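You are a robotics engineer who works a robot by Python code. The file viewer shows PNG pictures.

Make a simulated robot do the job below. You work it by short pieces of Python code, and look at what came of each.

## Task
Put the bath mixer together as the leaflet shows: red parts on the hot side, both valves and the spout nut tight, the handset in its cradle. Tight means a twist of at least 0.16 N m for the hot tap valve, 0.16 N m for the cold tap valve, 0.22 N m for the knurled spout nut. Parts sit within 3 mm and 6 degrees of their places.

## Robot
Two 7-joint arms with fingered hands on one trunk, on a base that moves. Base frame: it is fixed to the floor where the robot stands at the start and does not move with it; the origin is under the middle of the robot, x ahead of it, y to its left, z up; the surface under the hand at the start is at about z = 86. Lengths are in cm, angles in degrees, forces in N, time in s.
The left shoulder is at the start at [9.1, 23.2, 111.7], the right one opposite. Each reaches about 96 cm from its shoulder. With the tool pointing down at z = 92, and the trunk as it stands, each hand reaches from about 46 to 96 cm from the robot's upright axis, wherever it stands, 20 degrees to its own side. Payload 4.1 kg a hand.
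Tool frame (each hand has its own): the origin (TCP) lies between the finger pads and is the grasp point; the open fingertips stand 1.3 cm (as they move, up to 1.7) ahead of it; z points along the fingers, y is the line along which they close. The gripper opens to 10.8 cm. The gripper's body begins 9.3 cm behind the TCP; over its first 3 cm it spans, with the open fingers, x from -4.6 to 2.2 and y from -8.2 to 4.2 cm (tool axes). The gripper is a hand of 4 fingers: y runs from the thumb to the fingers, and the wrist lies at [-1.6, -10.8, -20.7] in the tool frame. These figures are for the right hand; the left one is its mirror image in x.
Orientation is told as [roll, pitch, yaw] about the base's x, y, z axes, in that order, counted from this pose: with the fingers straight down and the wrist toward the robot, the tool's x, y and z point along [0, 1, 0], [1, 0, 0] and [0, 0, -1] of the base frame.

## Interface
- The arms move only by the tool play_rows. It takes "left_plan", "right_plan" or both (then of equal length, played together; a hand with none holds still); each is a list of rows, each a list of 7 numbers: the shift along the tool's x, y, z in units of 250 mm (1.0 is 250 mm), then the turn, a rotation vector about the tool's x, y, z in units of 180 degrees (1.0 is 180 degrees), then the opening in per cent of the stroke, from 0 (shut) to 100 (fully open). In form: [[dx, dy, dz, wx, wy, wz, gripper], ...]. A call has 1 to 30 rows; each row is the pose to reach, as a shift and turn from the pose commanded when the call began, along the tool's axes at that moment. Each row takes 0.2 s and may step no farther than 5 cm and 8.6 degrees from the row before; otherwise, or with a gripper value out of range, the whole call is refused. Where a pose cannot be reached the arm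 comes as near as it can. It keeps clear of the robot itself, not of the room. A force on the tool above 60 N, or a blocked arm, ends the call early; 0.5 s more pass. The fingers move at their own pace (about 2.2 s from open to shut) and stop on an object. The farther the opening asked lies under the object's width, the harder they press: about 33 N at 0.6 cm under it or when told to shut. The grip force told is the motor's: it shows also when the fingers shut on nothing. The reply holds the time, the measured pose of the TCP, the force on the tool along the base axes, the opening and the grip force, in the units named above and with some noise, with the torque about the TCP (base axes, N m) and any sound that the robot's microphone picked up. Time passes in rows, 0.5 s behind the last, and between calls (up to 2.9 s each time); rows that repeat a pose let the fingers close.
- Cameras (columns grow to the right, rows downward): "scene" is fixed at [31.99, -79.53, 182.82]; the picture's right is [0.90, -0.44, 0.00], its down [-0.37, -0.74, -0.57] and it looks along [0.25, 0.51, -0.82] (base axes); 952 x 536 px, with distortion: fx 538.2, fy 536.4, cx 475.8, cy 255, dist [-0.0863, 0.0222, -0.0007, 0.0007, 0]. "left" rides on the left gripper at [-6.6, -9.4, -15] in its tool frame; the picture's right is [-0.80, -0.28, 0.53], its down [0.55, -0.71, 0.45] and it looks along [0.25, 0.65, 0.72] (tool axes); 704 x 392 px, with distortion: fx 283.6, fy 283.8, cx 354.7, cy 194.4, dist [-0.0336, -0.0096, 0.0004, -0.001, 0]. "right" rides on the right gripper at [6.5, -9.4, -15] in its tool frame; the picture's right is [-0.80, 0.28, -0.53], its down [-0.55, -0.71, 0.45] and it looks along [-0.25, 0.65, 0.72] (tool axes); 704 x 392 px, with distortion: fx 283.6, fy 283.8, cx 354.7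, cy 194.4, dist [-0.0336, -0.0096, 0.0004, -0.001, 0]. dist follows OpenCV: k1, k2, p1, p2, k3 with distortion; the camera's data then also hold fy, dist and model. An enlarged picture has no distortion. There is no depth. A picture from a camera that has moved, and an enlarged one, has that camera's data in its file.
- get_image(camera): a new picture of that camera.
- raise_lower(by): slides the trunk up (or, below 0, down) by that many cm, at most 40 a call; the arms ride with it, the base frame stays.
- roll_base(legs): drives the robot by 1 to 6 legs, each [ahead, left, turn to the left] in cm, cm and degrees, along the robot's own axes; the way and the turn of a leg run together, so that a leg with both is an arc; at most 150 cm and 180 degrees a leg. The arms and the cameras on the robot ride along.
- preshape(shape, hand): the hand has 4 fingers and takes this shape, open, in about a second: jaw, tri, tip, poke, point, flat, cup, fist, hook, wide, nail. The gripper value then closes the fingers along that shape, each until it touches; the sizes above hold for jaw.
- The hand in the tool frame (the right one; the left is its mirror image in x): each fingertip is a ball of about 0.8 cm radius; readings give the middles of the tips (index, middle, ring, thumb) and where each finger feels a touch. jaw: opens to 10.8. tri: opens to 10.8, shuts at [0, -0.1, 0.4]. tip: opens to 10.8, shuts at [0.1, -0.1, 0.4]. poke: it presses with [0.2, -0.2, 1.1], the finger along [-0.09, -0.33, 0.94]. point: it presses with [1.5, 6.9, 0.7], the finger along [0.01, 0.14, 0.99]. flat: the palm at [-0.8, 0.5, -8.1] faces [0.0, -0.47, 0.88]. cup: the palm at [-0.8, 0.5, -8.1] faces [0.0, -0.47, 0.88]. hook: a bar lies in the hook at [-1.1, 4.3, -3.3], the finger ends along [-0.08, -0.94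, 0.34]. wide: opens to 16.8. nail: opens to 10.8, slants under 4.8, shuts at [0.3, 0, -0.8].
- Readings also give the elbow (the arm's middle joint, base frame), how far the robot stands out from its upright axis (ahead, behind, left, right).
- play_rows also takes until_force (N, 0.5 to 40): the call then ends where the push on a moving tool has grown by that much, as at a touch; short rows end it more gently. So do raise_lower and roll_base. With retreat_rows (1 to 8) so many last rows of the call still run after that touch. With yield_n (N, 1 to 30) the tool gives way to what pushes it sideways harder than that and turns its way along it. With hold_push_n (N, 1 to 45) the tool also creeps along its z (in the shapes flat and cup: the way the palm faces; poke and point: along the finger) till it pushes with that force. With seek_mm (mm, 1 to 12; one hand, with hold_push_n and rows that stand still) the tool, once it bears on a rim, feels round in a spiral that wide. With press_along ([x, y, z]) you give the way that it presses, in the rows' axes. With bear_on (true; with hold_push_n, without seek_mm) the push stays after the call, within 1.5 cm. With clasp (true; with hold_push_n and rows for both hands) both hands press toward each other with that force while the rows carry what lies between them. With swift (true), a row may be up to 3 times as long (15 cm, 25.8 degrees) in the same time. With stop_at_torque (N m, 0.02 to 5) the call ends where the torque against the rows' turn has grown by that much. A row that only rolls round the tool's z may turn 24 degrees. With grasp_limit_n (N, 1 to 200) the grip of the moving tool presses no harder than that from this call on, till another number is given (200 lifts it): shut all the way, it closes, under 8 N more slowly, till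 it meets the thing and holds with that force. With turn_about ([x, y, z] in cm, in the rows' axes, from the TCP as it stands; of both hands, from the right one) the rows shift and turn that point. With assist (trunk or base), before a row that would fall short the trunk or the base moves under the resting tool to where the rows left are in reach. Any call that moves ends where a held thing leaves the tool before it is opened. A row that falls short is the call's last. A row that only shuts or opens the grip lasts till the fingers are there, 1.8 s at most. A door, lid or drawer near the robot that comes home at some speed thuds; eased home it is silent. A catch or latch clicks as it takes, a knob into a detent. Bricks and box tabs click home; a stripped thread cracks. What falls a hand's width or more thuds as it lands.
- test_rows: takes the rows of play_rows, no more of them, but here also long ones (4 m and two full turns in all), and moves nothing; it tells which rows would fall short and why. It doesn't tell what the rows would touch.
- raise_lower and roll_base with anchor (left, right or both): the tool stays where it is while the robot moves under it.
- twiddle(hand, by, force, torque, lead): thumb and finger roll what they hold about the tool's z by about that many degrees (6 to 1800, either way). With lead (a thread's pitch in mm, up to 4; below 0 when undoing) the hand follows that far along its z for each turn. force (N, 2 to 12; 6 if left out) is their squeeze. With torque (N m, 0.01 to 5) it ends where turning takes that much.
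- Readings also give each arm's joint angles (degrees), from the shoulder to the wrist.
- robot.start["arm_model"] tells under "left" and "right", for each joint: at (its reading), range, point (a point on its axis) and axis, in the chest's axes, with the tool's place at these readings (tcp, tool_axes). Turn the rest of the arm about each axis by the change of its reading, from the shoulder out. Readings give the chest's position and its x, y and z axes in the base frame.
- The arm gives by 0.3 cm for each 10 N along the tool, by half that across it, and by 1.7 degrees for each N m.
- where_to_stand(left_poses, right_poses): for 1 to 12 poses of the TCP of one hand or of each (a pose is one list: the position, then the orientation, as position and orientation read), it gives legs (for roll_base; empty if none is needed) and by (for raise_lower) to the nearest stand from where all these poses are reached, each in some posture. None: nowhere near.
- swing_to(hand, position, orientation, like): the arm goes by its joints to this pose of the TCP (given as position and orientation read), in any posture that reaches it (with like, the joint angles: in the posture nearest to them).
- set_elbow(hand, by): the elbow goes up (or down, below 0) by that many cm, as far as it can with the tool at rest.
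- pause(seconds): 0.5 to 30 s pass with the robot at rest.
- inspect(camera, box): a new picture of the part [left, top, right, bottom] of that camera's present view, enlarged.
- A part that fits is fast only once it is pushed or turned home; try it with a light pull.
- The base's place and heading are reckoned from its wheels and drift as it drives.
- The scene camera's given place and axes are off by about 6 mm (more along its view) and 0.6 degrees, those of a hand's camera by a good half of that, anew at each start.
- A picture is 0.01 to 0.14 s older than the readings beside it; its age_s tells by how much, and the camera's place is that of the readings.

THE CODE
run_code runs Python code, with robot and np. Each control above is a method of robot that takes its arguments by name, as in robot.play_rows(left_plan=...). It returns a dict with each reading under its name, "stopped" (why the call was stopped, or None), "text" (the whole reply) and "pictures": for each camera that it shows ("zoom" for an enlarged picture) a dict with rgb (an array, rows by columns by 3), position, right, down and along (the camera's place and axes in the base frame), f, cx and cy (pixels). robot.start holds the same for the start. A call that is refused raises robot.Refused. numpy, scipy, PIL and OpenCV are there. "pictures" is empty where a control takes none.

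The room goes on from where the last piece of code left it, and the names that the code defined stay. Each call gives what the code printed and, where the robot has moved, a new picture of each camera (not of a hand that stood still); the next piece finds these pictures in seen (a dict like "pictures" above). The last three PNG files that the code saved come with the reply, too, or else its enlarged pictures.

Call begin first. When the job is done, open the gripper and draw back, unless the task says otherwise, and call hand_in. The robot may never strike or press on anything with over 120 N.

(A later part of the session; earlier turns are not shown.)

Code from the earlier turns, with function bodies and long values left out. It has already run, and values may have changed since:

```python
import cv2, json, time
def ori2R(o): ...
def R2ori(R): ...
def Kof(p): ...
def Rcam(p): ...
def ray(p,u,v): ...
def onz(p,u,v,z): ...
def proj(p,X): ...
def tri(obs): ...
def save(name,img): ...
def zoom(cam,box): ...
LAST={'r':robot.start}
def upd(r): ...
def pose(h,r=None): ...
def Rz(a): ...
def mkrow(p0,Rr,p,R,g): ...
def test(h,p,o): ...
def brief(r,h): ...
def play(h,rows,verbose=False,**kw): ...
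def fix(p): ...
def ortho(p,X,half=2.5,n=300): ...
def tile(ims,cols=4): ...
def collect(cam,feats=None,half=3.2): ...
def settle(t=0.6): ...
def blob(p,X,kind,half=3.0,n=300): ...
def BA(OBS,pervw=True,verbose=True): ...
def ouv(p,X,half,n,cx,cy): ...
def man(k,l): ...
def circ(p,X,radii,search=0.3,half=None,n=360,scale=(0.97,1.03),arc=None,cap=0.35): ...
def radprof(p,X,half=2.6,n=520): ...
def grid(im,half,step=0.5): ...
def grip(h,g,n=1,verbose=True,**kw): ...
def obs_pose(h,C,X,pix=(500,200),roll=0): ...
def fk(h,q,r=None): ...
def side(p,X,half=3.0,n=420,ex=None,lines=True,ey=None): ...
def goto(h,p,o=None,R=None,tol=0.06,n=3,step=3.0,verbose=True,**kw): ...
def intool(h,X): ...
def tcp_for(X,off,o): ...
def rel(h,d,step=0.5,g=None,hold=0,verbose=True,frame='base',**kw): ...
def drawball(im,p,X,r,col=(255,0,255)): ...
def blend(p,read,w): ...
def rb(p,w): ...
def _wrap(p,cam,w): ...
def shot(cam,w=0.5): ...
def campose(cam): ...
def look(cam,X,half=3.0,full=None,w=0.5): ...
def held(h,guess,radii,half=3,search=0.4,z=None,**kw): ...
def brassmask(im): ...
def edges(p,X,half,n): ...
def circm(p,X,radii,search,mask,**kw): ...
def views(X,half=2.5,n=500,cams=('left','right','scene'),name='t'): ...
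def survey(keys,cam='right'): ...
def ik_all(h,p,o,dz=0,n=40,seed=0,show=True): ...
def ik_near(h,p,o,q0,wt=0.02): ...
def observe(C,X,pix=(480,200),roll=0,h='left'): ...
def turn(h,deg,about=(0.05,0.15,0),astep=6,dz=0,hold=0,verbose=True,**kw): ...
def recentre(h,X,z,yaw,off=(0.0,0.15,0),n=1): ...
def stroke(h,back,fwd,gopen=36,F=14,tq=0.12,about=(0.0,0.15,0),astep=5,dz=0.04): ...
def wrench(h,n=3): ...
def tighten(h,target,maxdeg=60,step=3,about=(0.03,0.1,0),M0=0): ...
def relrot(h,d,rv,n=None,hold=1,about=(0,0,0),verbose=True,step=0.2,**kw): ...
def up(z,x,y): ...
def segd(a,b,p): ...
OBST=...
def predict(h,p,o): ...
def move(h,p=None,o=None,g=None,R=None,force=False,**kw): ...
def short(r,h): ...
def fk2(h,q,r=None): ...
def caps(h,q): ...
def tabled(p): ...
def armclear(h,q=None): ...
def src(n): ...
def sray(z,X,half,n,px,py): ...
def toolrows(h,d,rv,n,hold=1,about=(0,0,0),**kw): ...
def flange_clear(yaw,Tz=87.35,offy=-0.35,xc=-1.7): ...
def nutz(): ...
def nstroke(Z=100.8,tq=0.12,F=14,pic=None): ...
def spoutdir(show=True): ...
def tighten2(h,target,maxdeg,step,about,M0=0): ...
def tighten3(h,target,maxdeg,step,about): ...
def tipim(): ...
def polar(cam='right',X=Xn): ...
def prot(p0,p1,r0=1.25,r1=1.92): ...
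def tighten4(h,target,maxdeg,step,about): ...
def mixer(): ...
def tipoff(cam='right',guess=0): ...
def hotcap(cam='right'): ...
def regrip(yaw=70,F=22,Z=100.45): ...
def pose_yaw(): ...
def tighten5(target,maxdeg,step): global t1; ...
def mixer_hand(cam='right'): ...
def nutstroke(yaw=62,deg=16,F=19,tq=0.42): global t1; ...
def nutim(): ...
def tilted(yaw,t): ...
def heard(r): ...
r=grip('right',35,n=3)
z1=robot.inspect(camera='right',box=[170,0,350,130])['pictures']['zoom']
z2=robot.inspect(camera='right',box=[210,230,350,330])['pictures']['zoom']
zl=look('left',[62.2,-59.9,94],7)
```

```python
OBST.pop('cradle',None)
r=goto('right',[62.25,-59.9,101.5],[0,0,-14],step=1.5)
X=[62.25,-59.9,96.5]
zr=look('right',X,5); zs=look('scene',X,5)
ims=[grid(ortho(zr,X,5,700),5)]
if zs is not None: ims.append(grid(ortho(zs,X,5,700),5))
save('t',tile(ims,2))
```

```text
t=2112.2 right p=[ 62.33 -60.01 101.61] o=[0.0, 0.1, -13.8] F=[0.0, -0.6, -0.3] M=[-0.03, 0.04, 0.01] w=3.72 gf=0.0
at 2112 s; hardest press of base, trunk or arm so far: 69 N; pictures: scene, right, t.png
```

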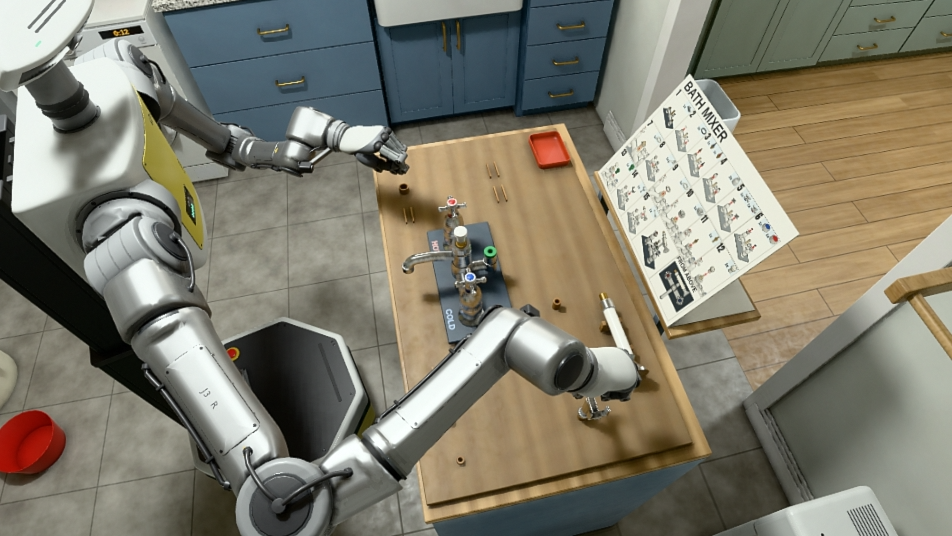

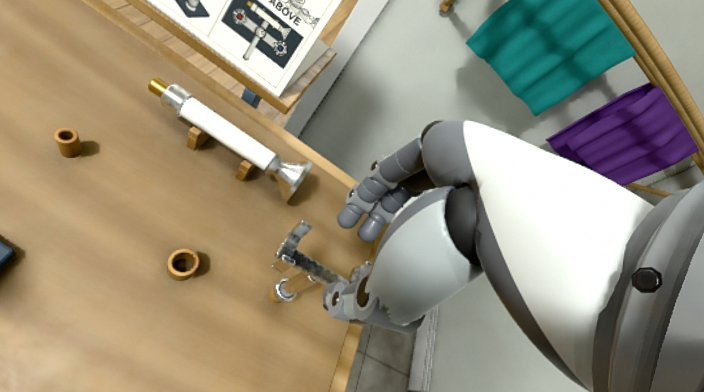

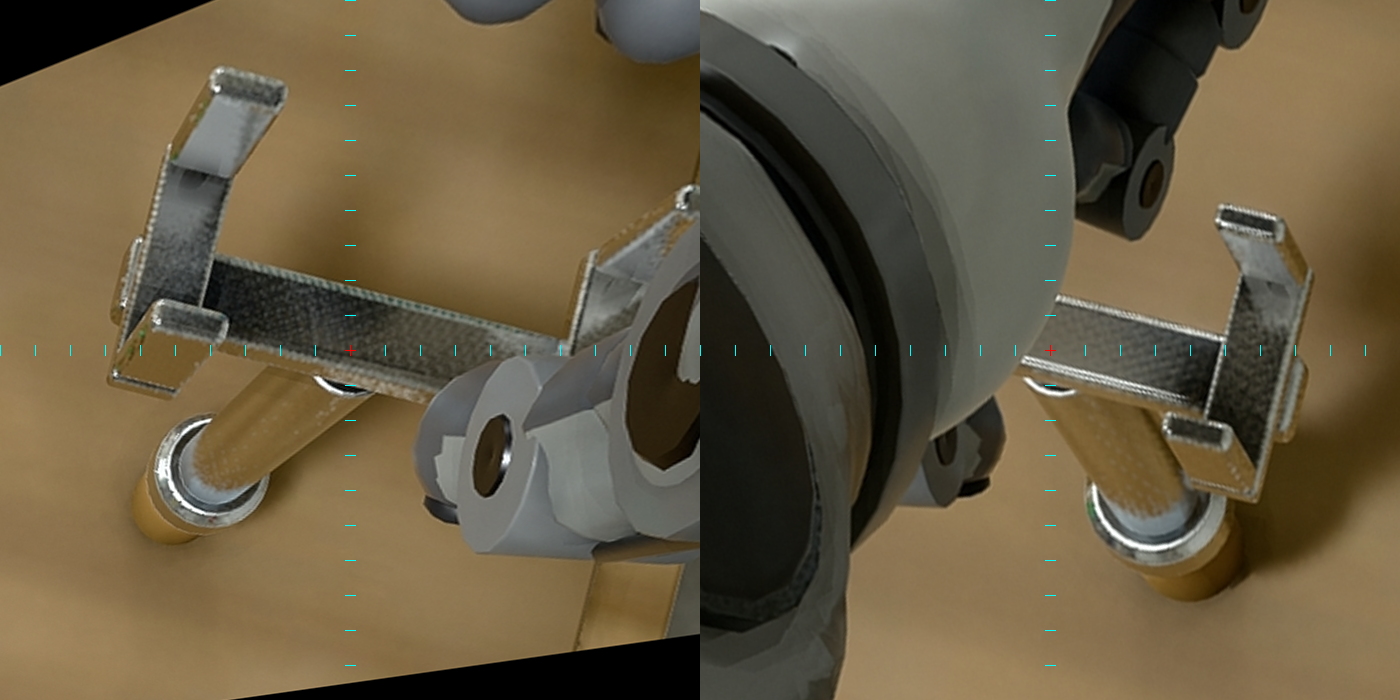

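```python
r=grip('right',25,n=2)
r=goto('right',[62.38,-60.0,99.0],[0,0,-14],step=1.0)
r=rel('right',[0,0,-2.15],step=0.2,until_force=3)
def inhand(pts,h='right'):
    P,R=pose(h); return (np.array(pts)-P)@R
X=[62.38,-60.0,96.7]
zr=look('right',X,4); zl=look('left',X,4)
save('t',tile([grid(ortho(zr,X,4,700),4),side(zl,X,4,700)],2))
print(LAST['r']['right_fingertips'])
```

```text
t=2113.4 right p=[ 62.34 -60.01 101.61] o=[0.0, 0.1, -13.8] F=[-0.05, -0.13, -0.09] M=[0.01, 0.0, 0.02] w=2.67 gf=0.2 | right joints allow a turn about the tool's z of: [160.0, -100.0] | hardest press of base, trunk or arm so far: 69 N | stops so far: 1 [[0.89, 2.1, 0.44], [-0.92, 2.11, 0.36], [-2.7, -0.71, -6.06], [-0.1, -2.14, 0.27]]
t=2118.0 right p=[ 62.34 -59.95  99.04] o=[0.1, 0.0, -13.8] F=[-0.3, -0.3, 0.0] M=[0.0, 0.02, 0.01] w=2.67 gf=0.0
t=2120.7 right p=[ 62.38 -60.09  96.87] o=[0.0, 0.0, -13.7] F=[-0.5, -0.5, 0.1] M=[0.01, -0.01, -0.01] w=2.67 gf=0.1
[[0.89, 2.1, 0.44], [-0.92, 2.11, 0.36], [-2.63, -0.73, -6.0], [-0.07, -2.24, 0.33]]
at 2121 s; hardest press of base, trunk or arm so far: 69 N; pictures: scene, right, t.png
```

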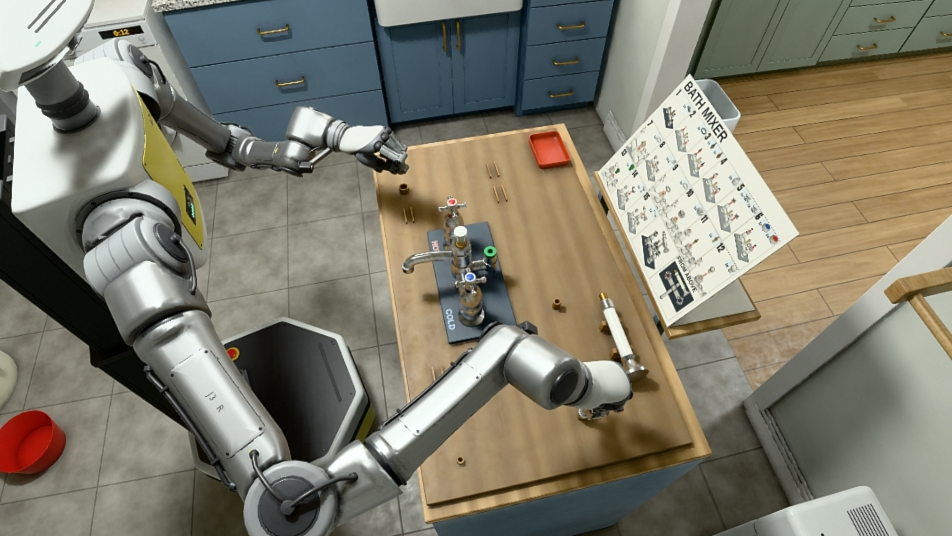

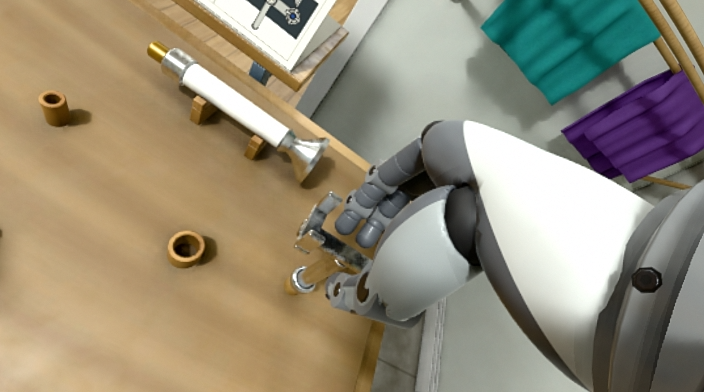

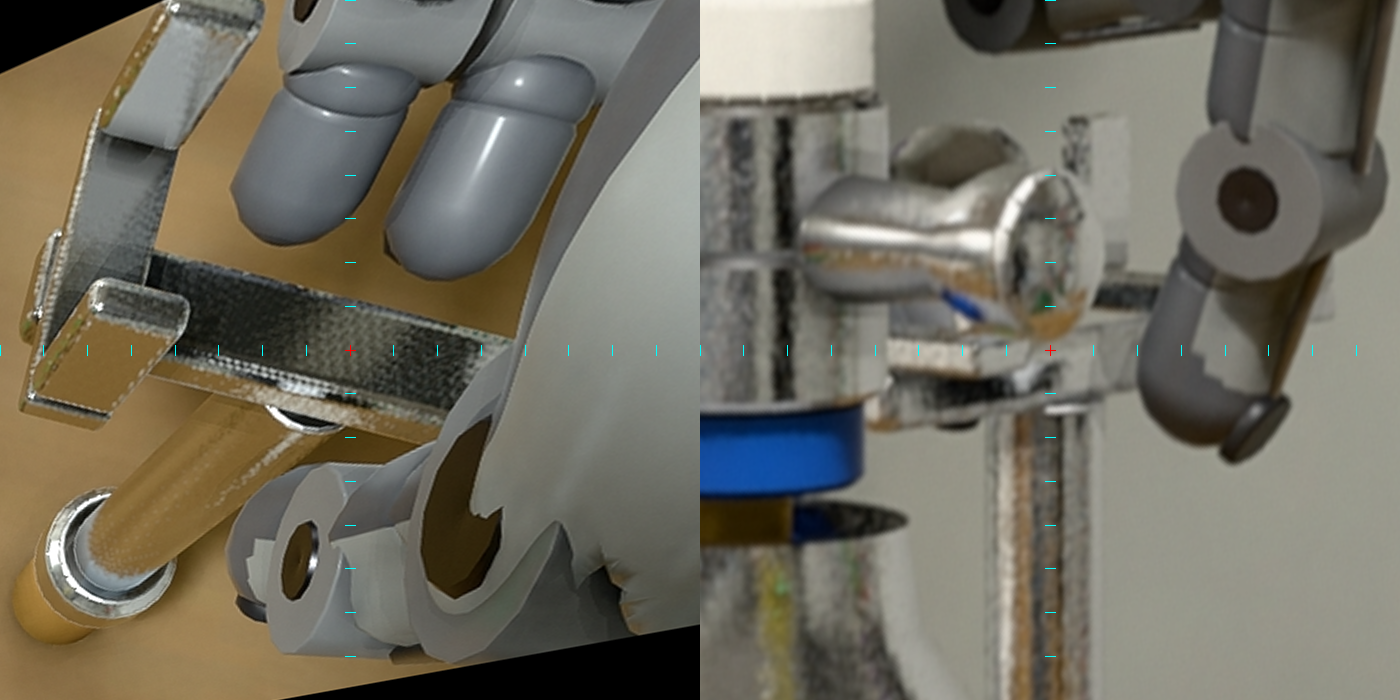

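```python
r=grip('right',0,n=6,grasp_limit_n=7)
r=grip('right',0,n=2,grasp_limit_n=12)
print(short(r,'right'))
r=rel('right',[0,0,1.0],step=0.15,until_force=5)
X=[62.38,-60.0,94]
zr=look('right',X,6); zl=look('left',X,6)
save('t',tile([side(zr,X,6,700),side(zl,X,6,700)],2))
```

```text
t=2122.9 right p=[ 62.4  -60.09  96.89] o=[0.0, 0.0, -13.7] F=[0.06, -0.12, 0.34] M=[-0.02, -0.05, 0.01] w=0.6 gf=7.1 | right joints allow a turn about the tool's z of: [160.0, -100.0] | hardest press of base, trunk or arm so far: 69 N | stops so far: 1 | right_touch: [[1.03, 0.49, 0.5], [-0.9, 0.36, 0.53], -, [0.07, -0.79, 0.37]] [[1.04, 1.05, 0.47], [-0.91, 1.01, 0.43], [-2.76, -0.64, -6.86], [-0.01, -1.43, 0.36]]
t=2123.8 right p=[ 62.4  -60.08  96.9 ] o=[0.0, 0.0, -13.7] F=[0.36, -0.34, -0.08] M=[-0.02, -0.01, 0.0] w=0.42 gf=12.3 | right joints allow a turn about the tool's z of: [160.0, -100.0] | hardest press of base, trunk or arm so far: 69 N | stops so far: 1 | right_touch: [[1.02, 0.52, 0.48], [-1.01, 0.34, 0.51], -, [0.08, -0.86, 0.39]] [[1.04, 1.05, 0.47], [-0.94, 0.99, 0.5], [-2.68, -0.51, -7.12], [0.05, -1.33, 0.43]]
t=2123.8 right p=[ 62.4  -60.08  96.9 ] o=[0.0, 0.0, -13.7] F=[0.36, -0.34, -0.08] M=[-0.02, -0.01, 0.0] w=0.42 gf=12.3 | right_touch: [[1.02, 0.52, 0.48], [-1.01, 0.34, 0.51], -, [0.08, -0.86, 0.39]]
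t=2125.7 right p=[ 62.28 -60.1   97.88] o=[0.0, 0.0, -13.7] F=[0.3, -0.4, -1.7] M=[0.03, 0.02, 0.0] w=0.41 gf=12.3 | right_touch: [[1.0, 0.39, 0.49], [-0.96, 0.42, 0.58], -, [-0.04, -0.78, 0.35]]
at 2126 s; hardest press of base, trunk or arm so far: 69 N; pictures: scene, right, t.png
```

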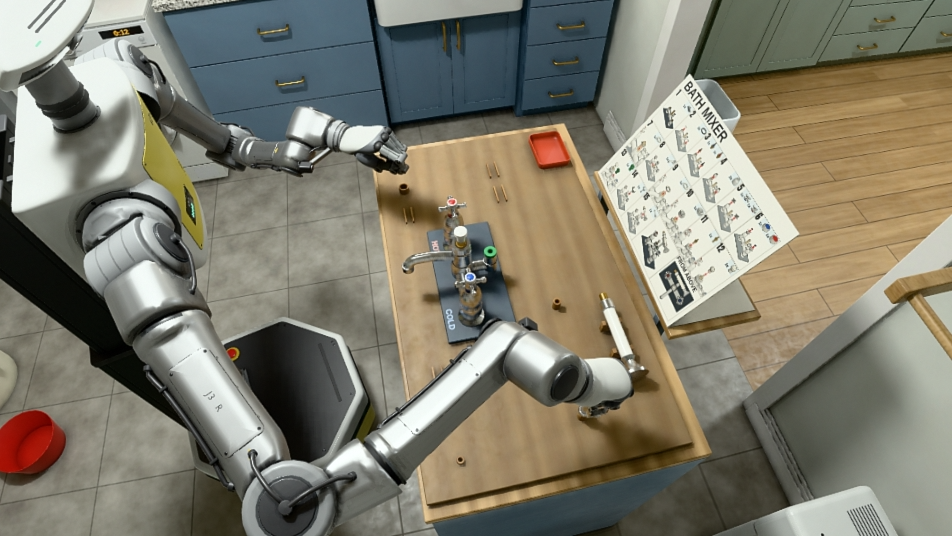

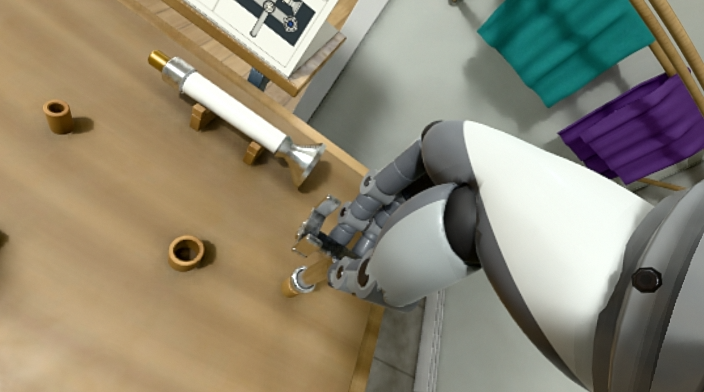

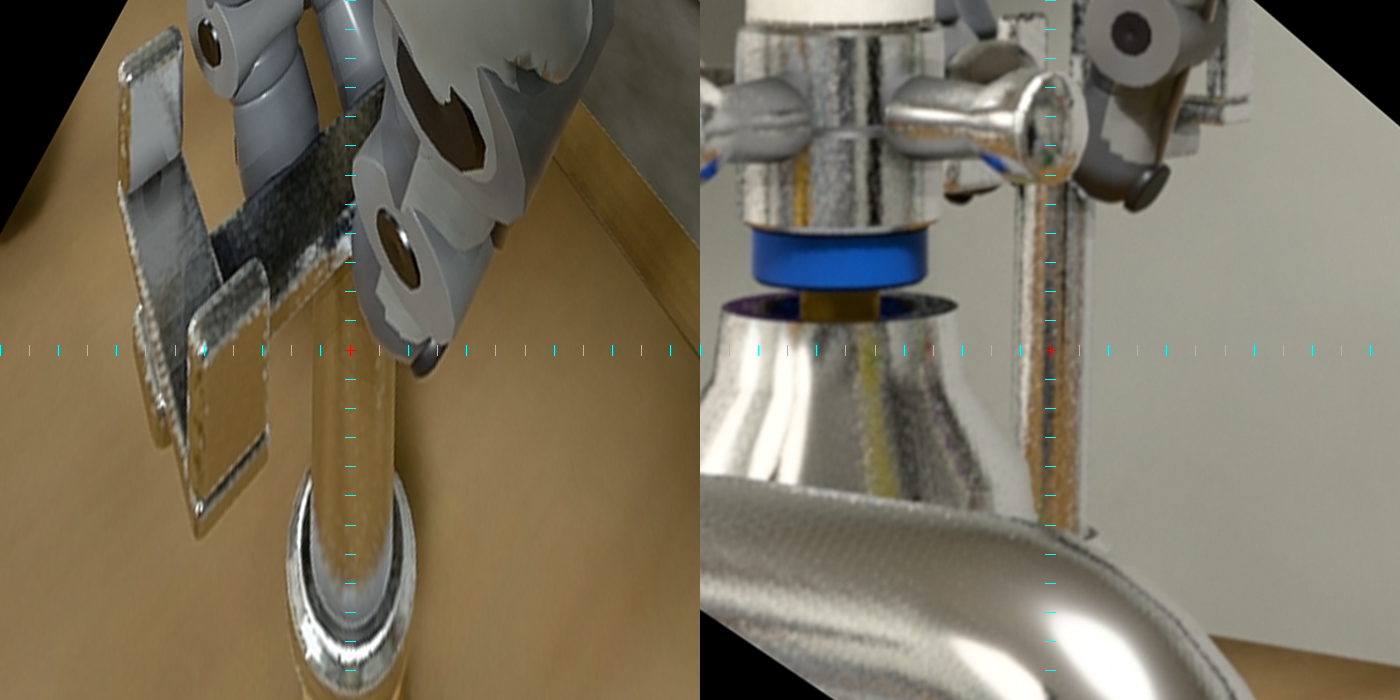

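```python
r=rel('right',[0,0,3.0],step=0.25,until_force=5)
r=rel('right',[0,0,9.0],step=1.0)
print(test('right',[61.25,-25.5,105],[0,0,-14.3])[:200])
q=ik_near('right',[61.25,-25.5,104],[0,0,-14.3],LAST['r']['right_joint angles'])[0]; print(np.round(q),armclear('right',q))
r=move('right',[63,-40,110],[0,0,-14.3],step=1.5)
X=[63,-40,105]
views(X,7,n=600)
```

```text
t=2128.6 right p=[ 62.26 -60.01 100.83] o=[0.0, -0.1, -13.7] F=[0.1, -0.4, -1.8] M=[-0.01, -0.02, -0.04] w=0.39 gf=12.0 | right_touch: [[1.01, 0.39, 0.49], [-1.05, 0.38, 0.53], -, [0.02, -0.88, 0.38]]
t=2130.9 right p=[ 62.05 -59.89 109.97] o=[0.0, -0.1, -13.7] F=[0.2, -0.1, -0.9] M=[0.01, 0.0, -0.03] w=0.45 gf=12.3 | right_touch: [[0.96, 0.4, 0.41], [-0.94, 0.44, 0.48], -, [0.02, -0.81, 0.42]]
every row is in reach
[  44.   53.  -38.  127.   38. -102.   74.] (8.2, 'elbow-table')
t=2134.2 right p=[ 63.42 -40.01 110.  ] o=[0.0, 0.0, -14.2] F=[1.2, -0.9, -0.1] M=[-0.03, 0.0, -0.01] w=0.44 gf=12.3 | right joints allow a turn about the tool's z of: [110.0, -220.0] | hardest press of base, trunk or arm so far: 69 N | stops so far: 1 | right_touch: [[1.02, 0.36, 0.32], [-0.93, 0.42, 0.51], -, [-0.04, -0.87, 0.39]]
left right= [-0.85 -0.53] elev 0; right right= [-0.78 -0.62] elev 61; scene right= [ 0.79 -0.62] elev 57; 43px/cm
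at 2134 s; hardest press of base, trunk or arm so far: 69 N; pictures: scene, right, t.png
```

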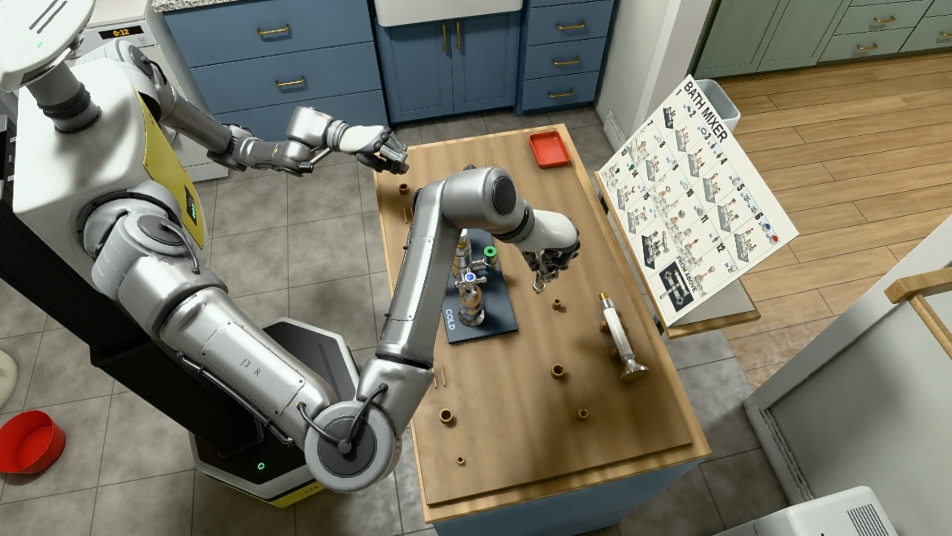

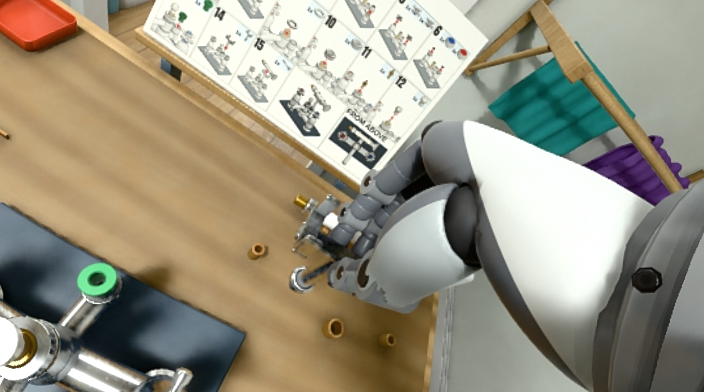

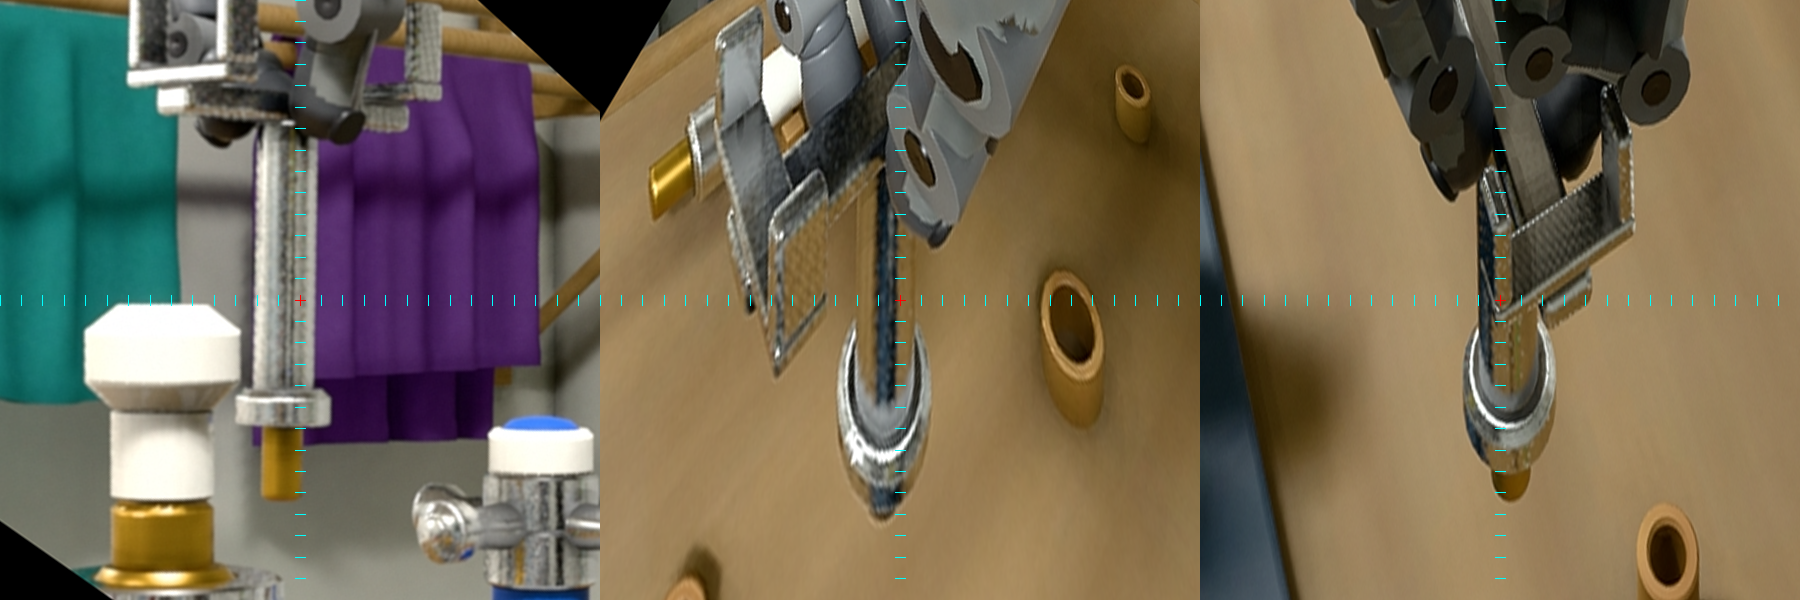

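```python
zf=robot.inspect(camera='right',box=[300,106,418,172])['pictures']['zoom']
save('lf',cv2.resize(zf['rgb'],None,fx=2,fy=2,interpolation=cv2.INTER_CUBIC))
r=move('right',[61.5,-26.5,109.5],[0,0,-14.3],step=1.5)
r=goto('right',[61.2,-25.45,107.1],[0,0,-14.3],step=0.8)
print(armclear('right'),LAST['r']['right_joint angles'],LAST['r']['right_elbow'])
views([61.21,-25.54,97.2],2.5)
```

```text
t=2136.7 right p=[ 61.27 -26.45 109.37] o=[0.0, -0.1, -14.2] F=[0.5, -0.2, -0.8] M=[0.01, -0.04, -0.04] w=0.4 gf=11.7 | right joints allow a turn about the tool's z of: [90.0, -240.0] | hardest press of base, trunk or arm so far: 69 N | stops so far: 1 | right_touch: [[0.99, 0.41, 0.37], [-0.89, 0.33, 0.48], -, [-0.06, -0.8, 0.47]]
t=2142.4 right p=[ 61.19 -25.45 107.03] o=[0.2, 0.3, -14.3] F=[0.1, 0.4, -1.1] M=[0.0, 0.0, 0.0] w=0.49 gf=11.7
(12.2, 'elbow-table') [49.2, 57.7, -40.5, 128.9, 44.3, -101.8, 78.2] [33.25, -51.27, 115.3]
left right= [-0.76 -0.65] elev 11; right right= [-0.77 -0.64] elev 66; scene right= [ 0.88 -0.48] elev 54; 100px/cm
at 2142 s; hardest press of base, trunk or arm so far: 69 N; pictures: scene, right, lf.png, t.png
```

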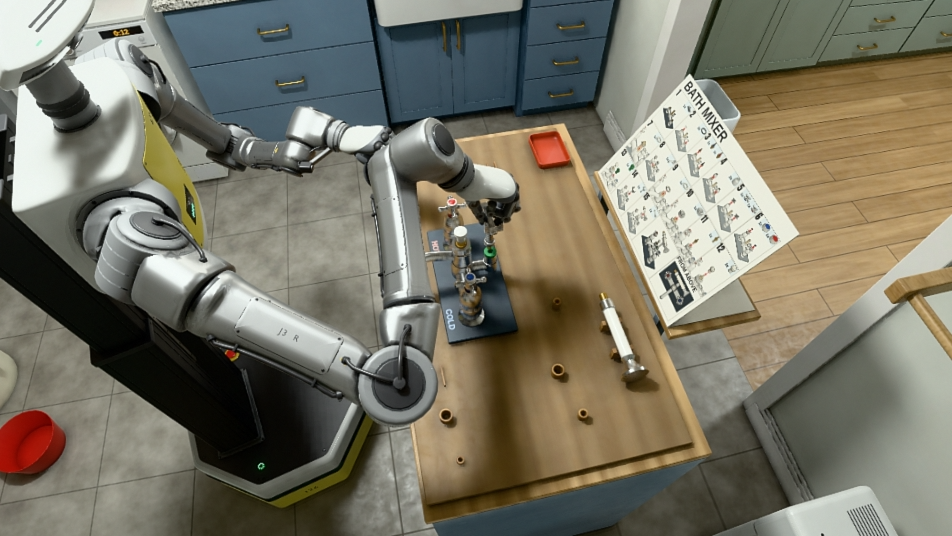

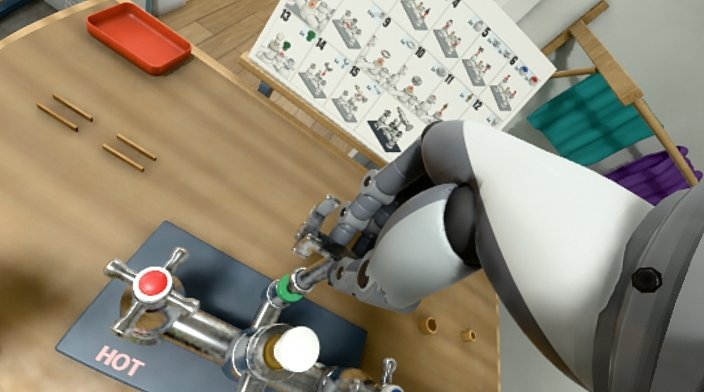

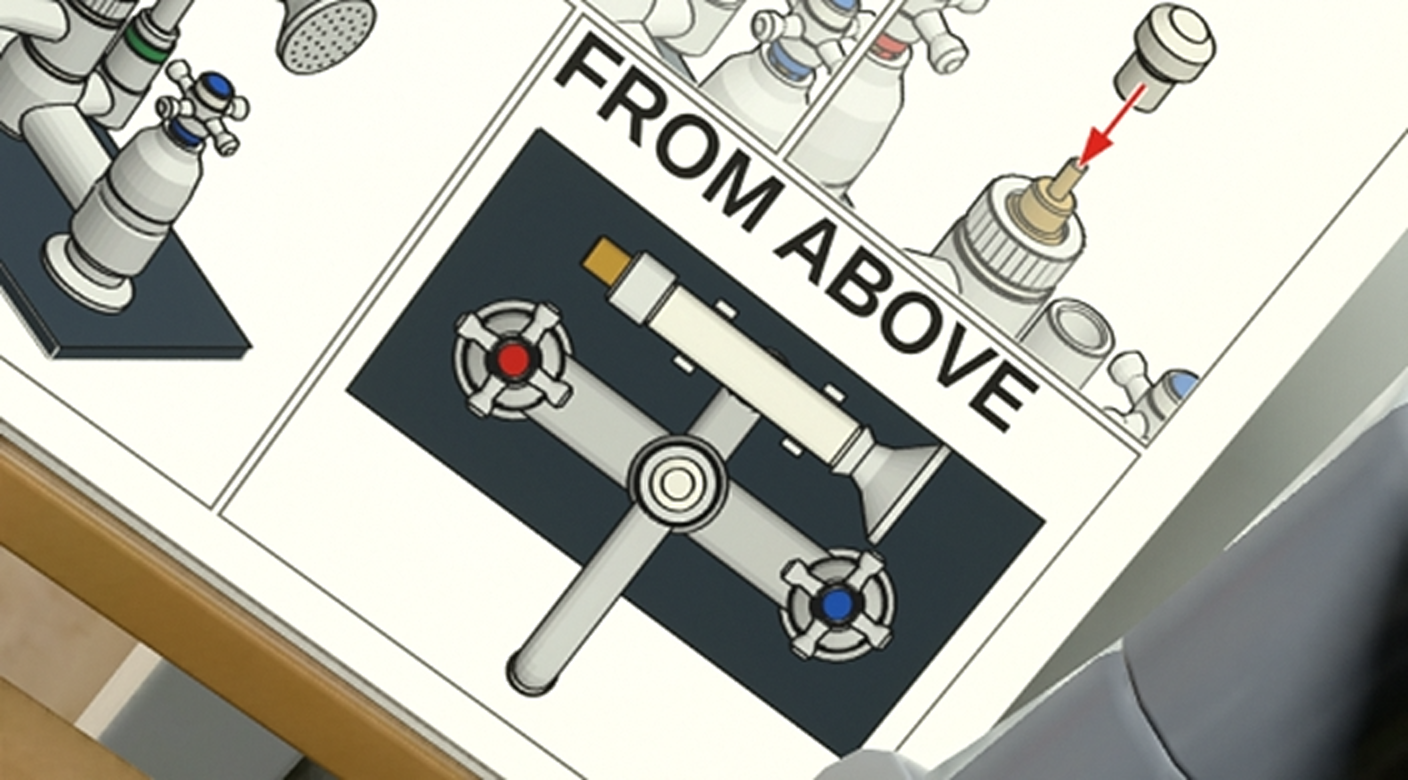

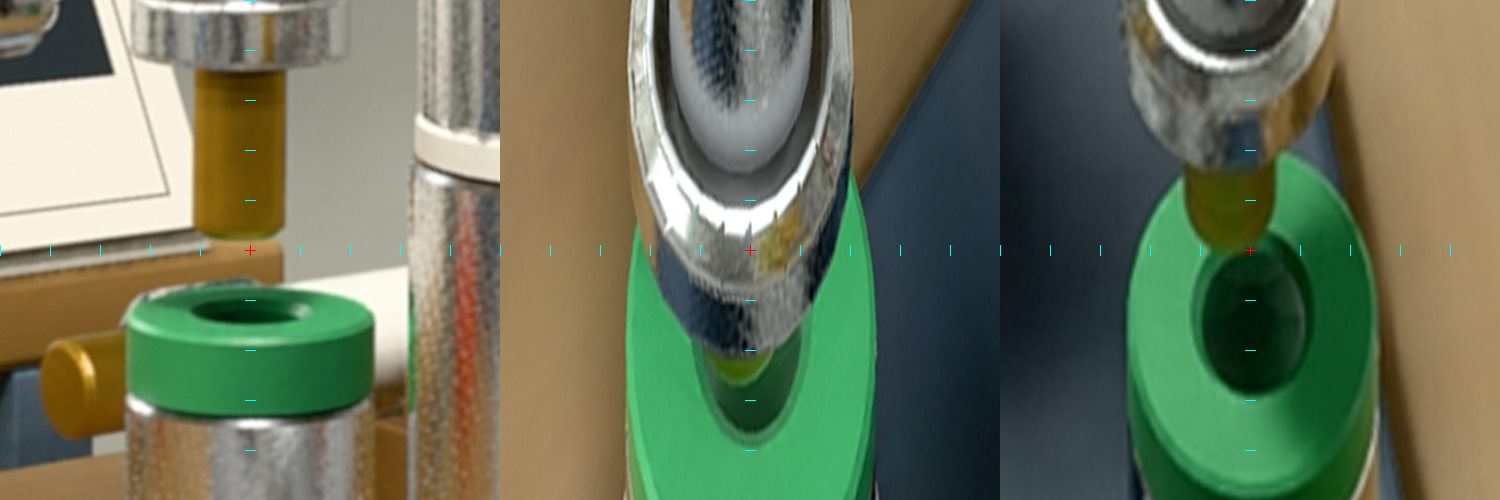

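```python
r=rel('right',[0.10,-0.29,-0.4],step=0.1,hold=2)
views([61.21,-25.54,97.2],2.5)
```

```text
t=2144.5 right p=[ 61.36 -25.67 106.59] o=[0.2, 0.3, -14.3] F=[-0.23, -0.15, -0.85] M=[-0.02, 0.01, 0.03] w=0.55 gf=12.1 | right_touch: [[1.02, 0.39, 0.38], [-0.95, 0.39, 0.38], -, [0.08, -0.78, 0.42]]
left right= [-0.76 -0.65] elev 11; right right= [-0.77 -0.64] elev 66; scene right= [ 0.88 -0.48] elev 54; 100px/cm
at 2144 s; hardest press of base, trunk or arm so far: 69 N; pictures: scene, right, t.png
```

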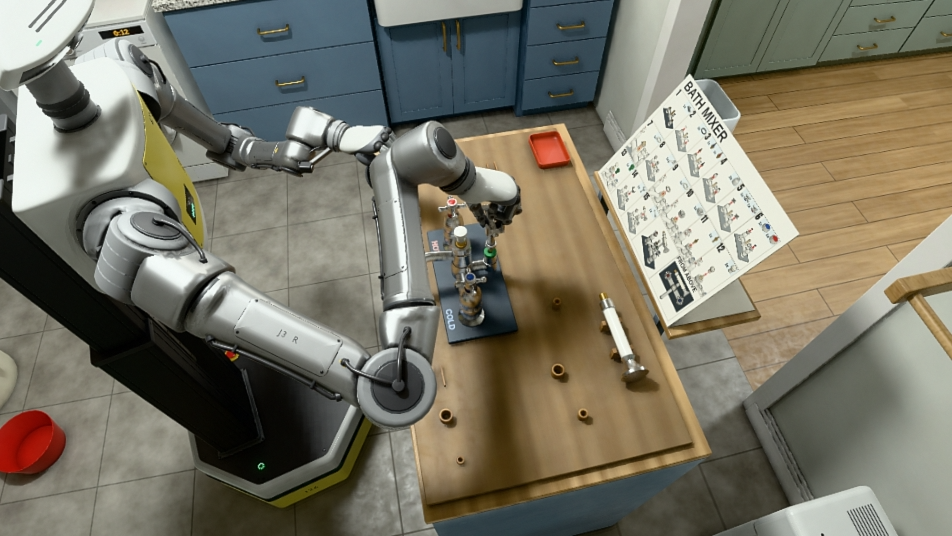

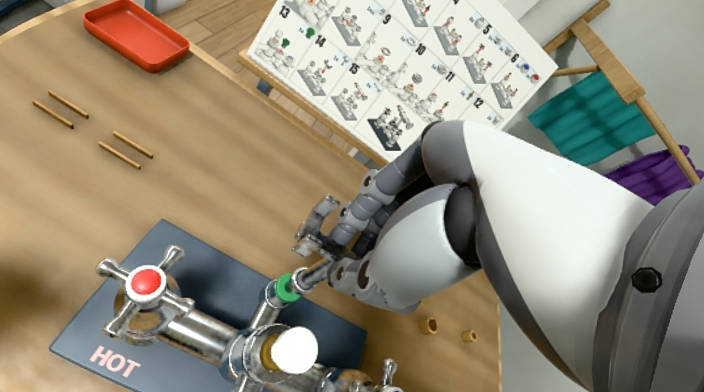

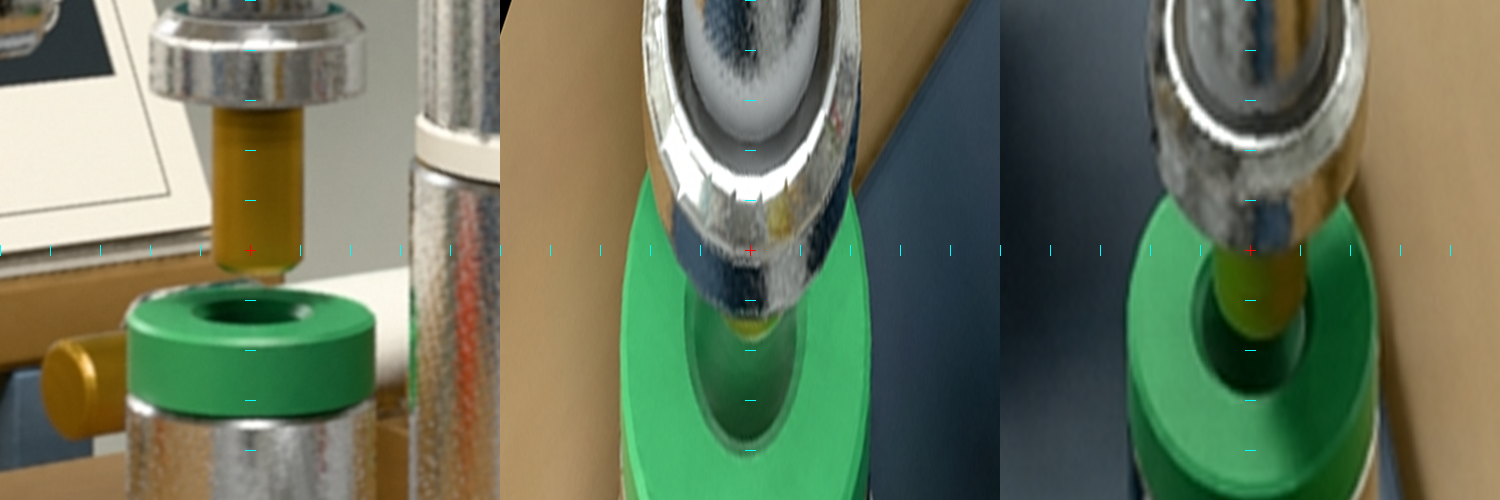

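```python
r=rel('right',[0.0,0.08,-0.1],step=0.1,hold=1)
r=rel('right',[0.0,0.0,-1.5],step=0.06,until_force=3)
print(heard(r))
views([61.21,-25.54,97.2],2.5)
```

```text
t=2145.6 right p=[ 61.25 -25.49 106.5 ] o=[0.2, 0.3, -14.3] F=[-0.2, 0.5, -1.2] M=[0.0, 0.0, 0.0] w=0.58 gf=12.2 | right_touch: [[0.98, 0.41, 0.51], [-0.9, 0.48, 0.44], -, [-0.02, -0.74, 0.39]]
t=2151.1 right p=[ 61.32 -25.61 105.01] o=[0.2, 0.3, -14.3] F=[1.0, -0.1, -1.8] M=[0.01, -0.01, 0.03] w=0.54 gf=11.6 | right_touch: [[0.83, 0.48, 0.51], [-0.94, 0.43, 0.37], -, [0.07, -0.78, 0.39]]
[]
left right= [-0.76 -0.65] elev 11; right right= [-0.77 -0.64] elev 64; scene right= [ 0.88 -0.48] elev 54; 100px/cm
at 2151 s; hardest press of base, trunk or arm so far: 69 N; pictures: scene, right, t.png
```

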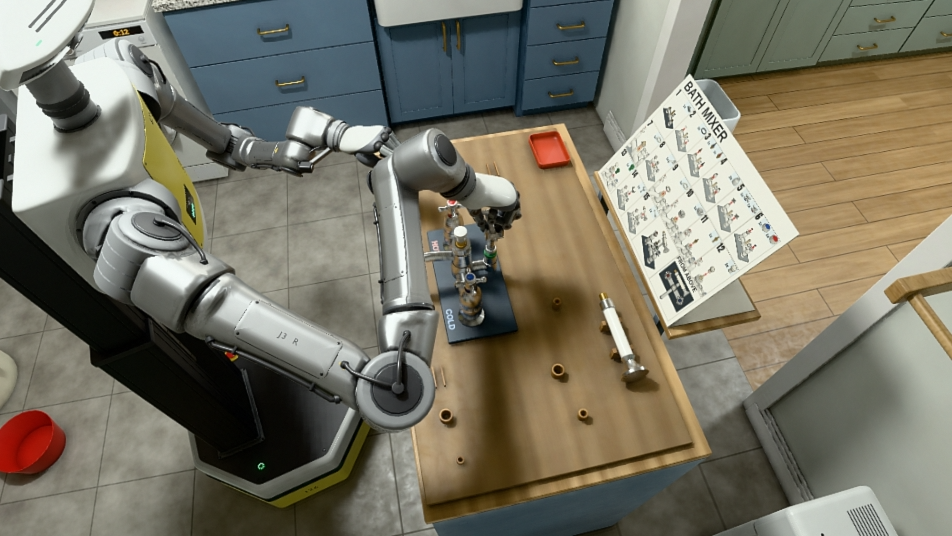

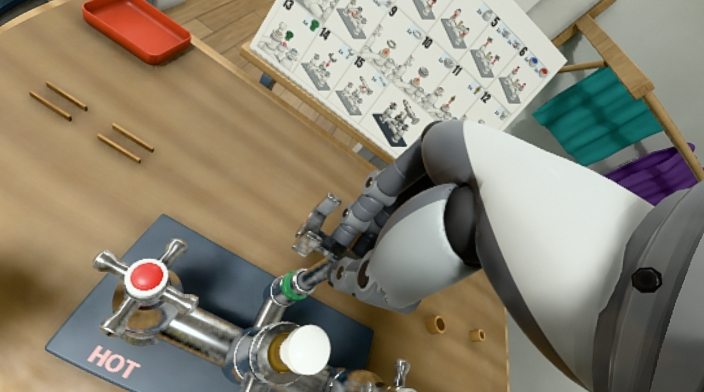

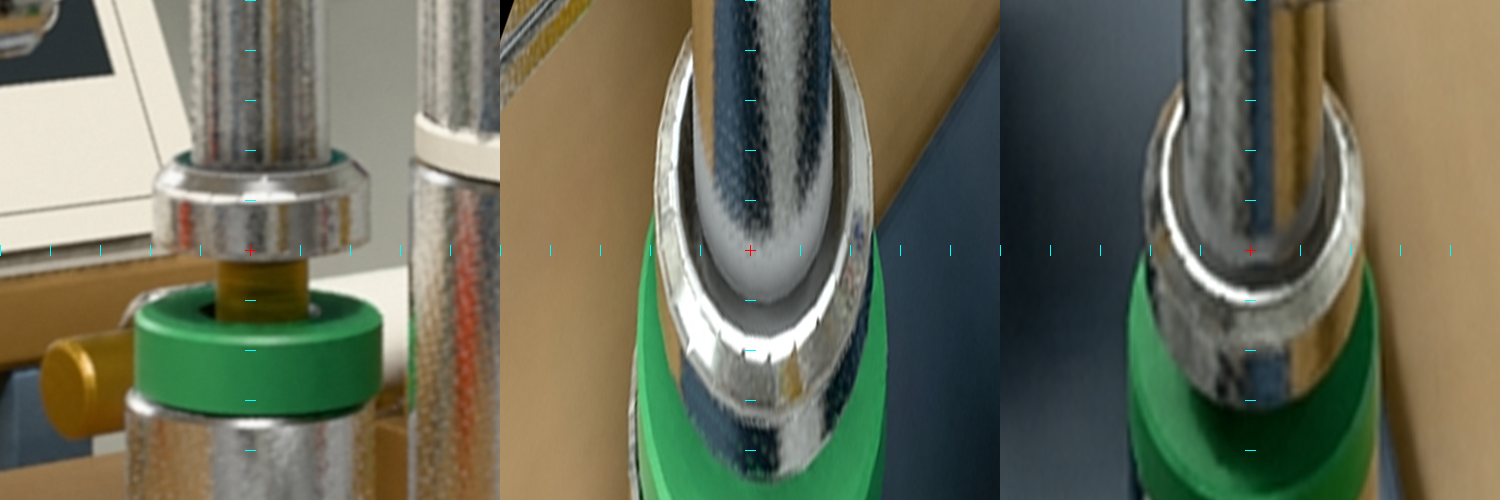

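```python
r=rel('right',[0.03,0.06,-0.9],step=0.04,until_force=3)
print(heard(r))
views([61.21,-25.54,97.2],2.5)
P=pose('right')[0]
X=[61.21,-25.54,P[2]-0.15]
zr=look('right',X,5); zs=look('scene',X,5)
def ortho_m(p,X,half,n,ang=75.7):
    # picture right = toward cold (-V), picture up = rear (-U)
    V_=np.array([np.cos(np.radians(ang)),np.sin(np.radians(ang)),0]); B_=np.array([V_[1],-V_[0],0])
    return side(p,X,half,n,ex=-V_,ey=B_)
save('t2',tile([ortho_m(zr,X,5,700),ortho_m(zs,X,5,700)],2))
```

```text
t=2156.1 right p=[ 61.29 -25.37 104.38] o=[0.2, 0.3, -14.3] F=[0.1, -0.5, 0.6] M=[-0.03, -0.02, -0.01] w=0.48 gf=12.1 STOP:stopped in row 22 (right hand): the force on the tool changed by as much as was asked; the commanded pose now lies on the row's line, as far along as the tool got | right_touch: [[0.89, 0.58, 0.47], [-0.88, 0.41, 0.34], -, [-0.04, -0.82, 0.33]]
[]
left right= [-0.76 -0.65] elev 11; right right= [-0.77 -0.63] elev 63; scene right= [ 0.88 -0.48] elev 54; 100px/cm
at 2156 s; hardest press of base, trunk or arm so far: 69 N; pictures: scene, right, t.png, t2.png
```

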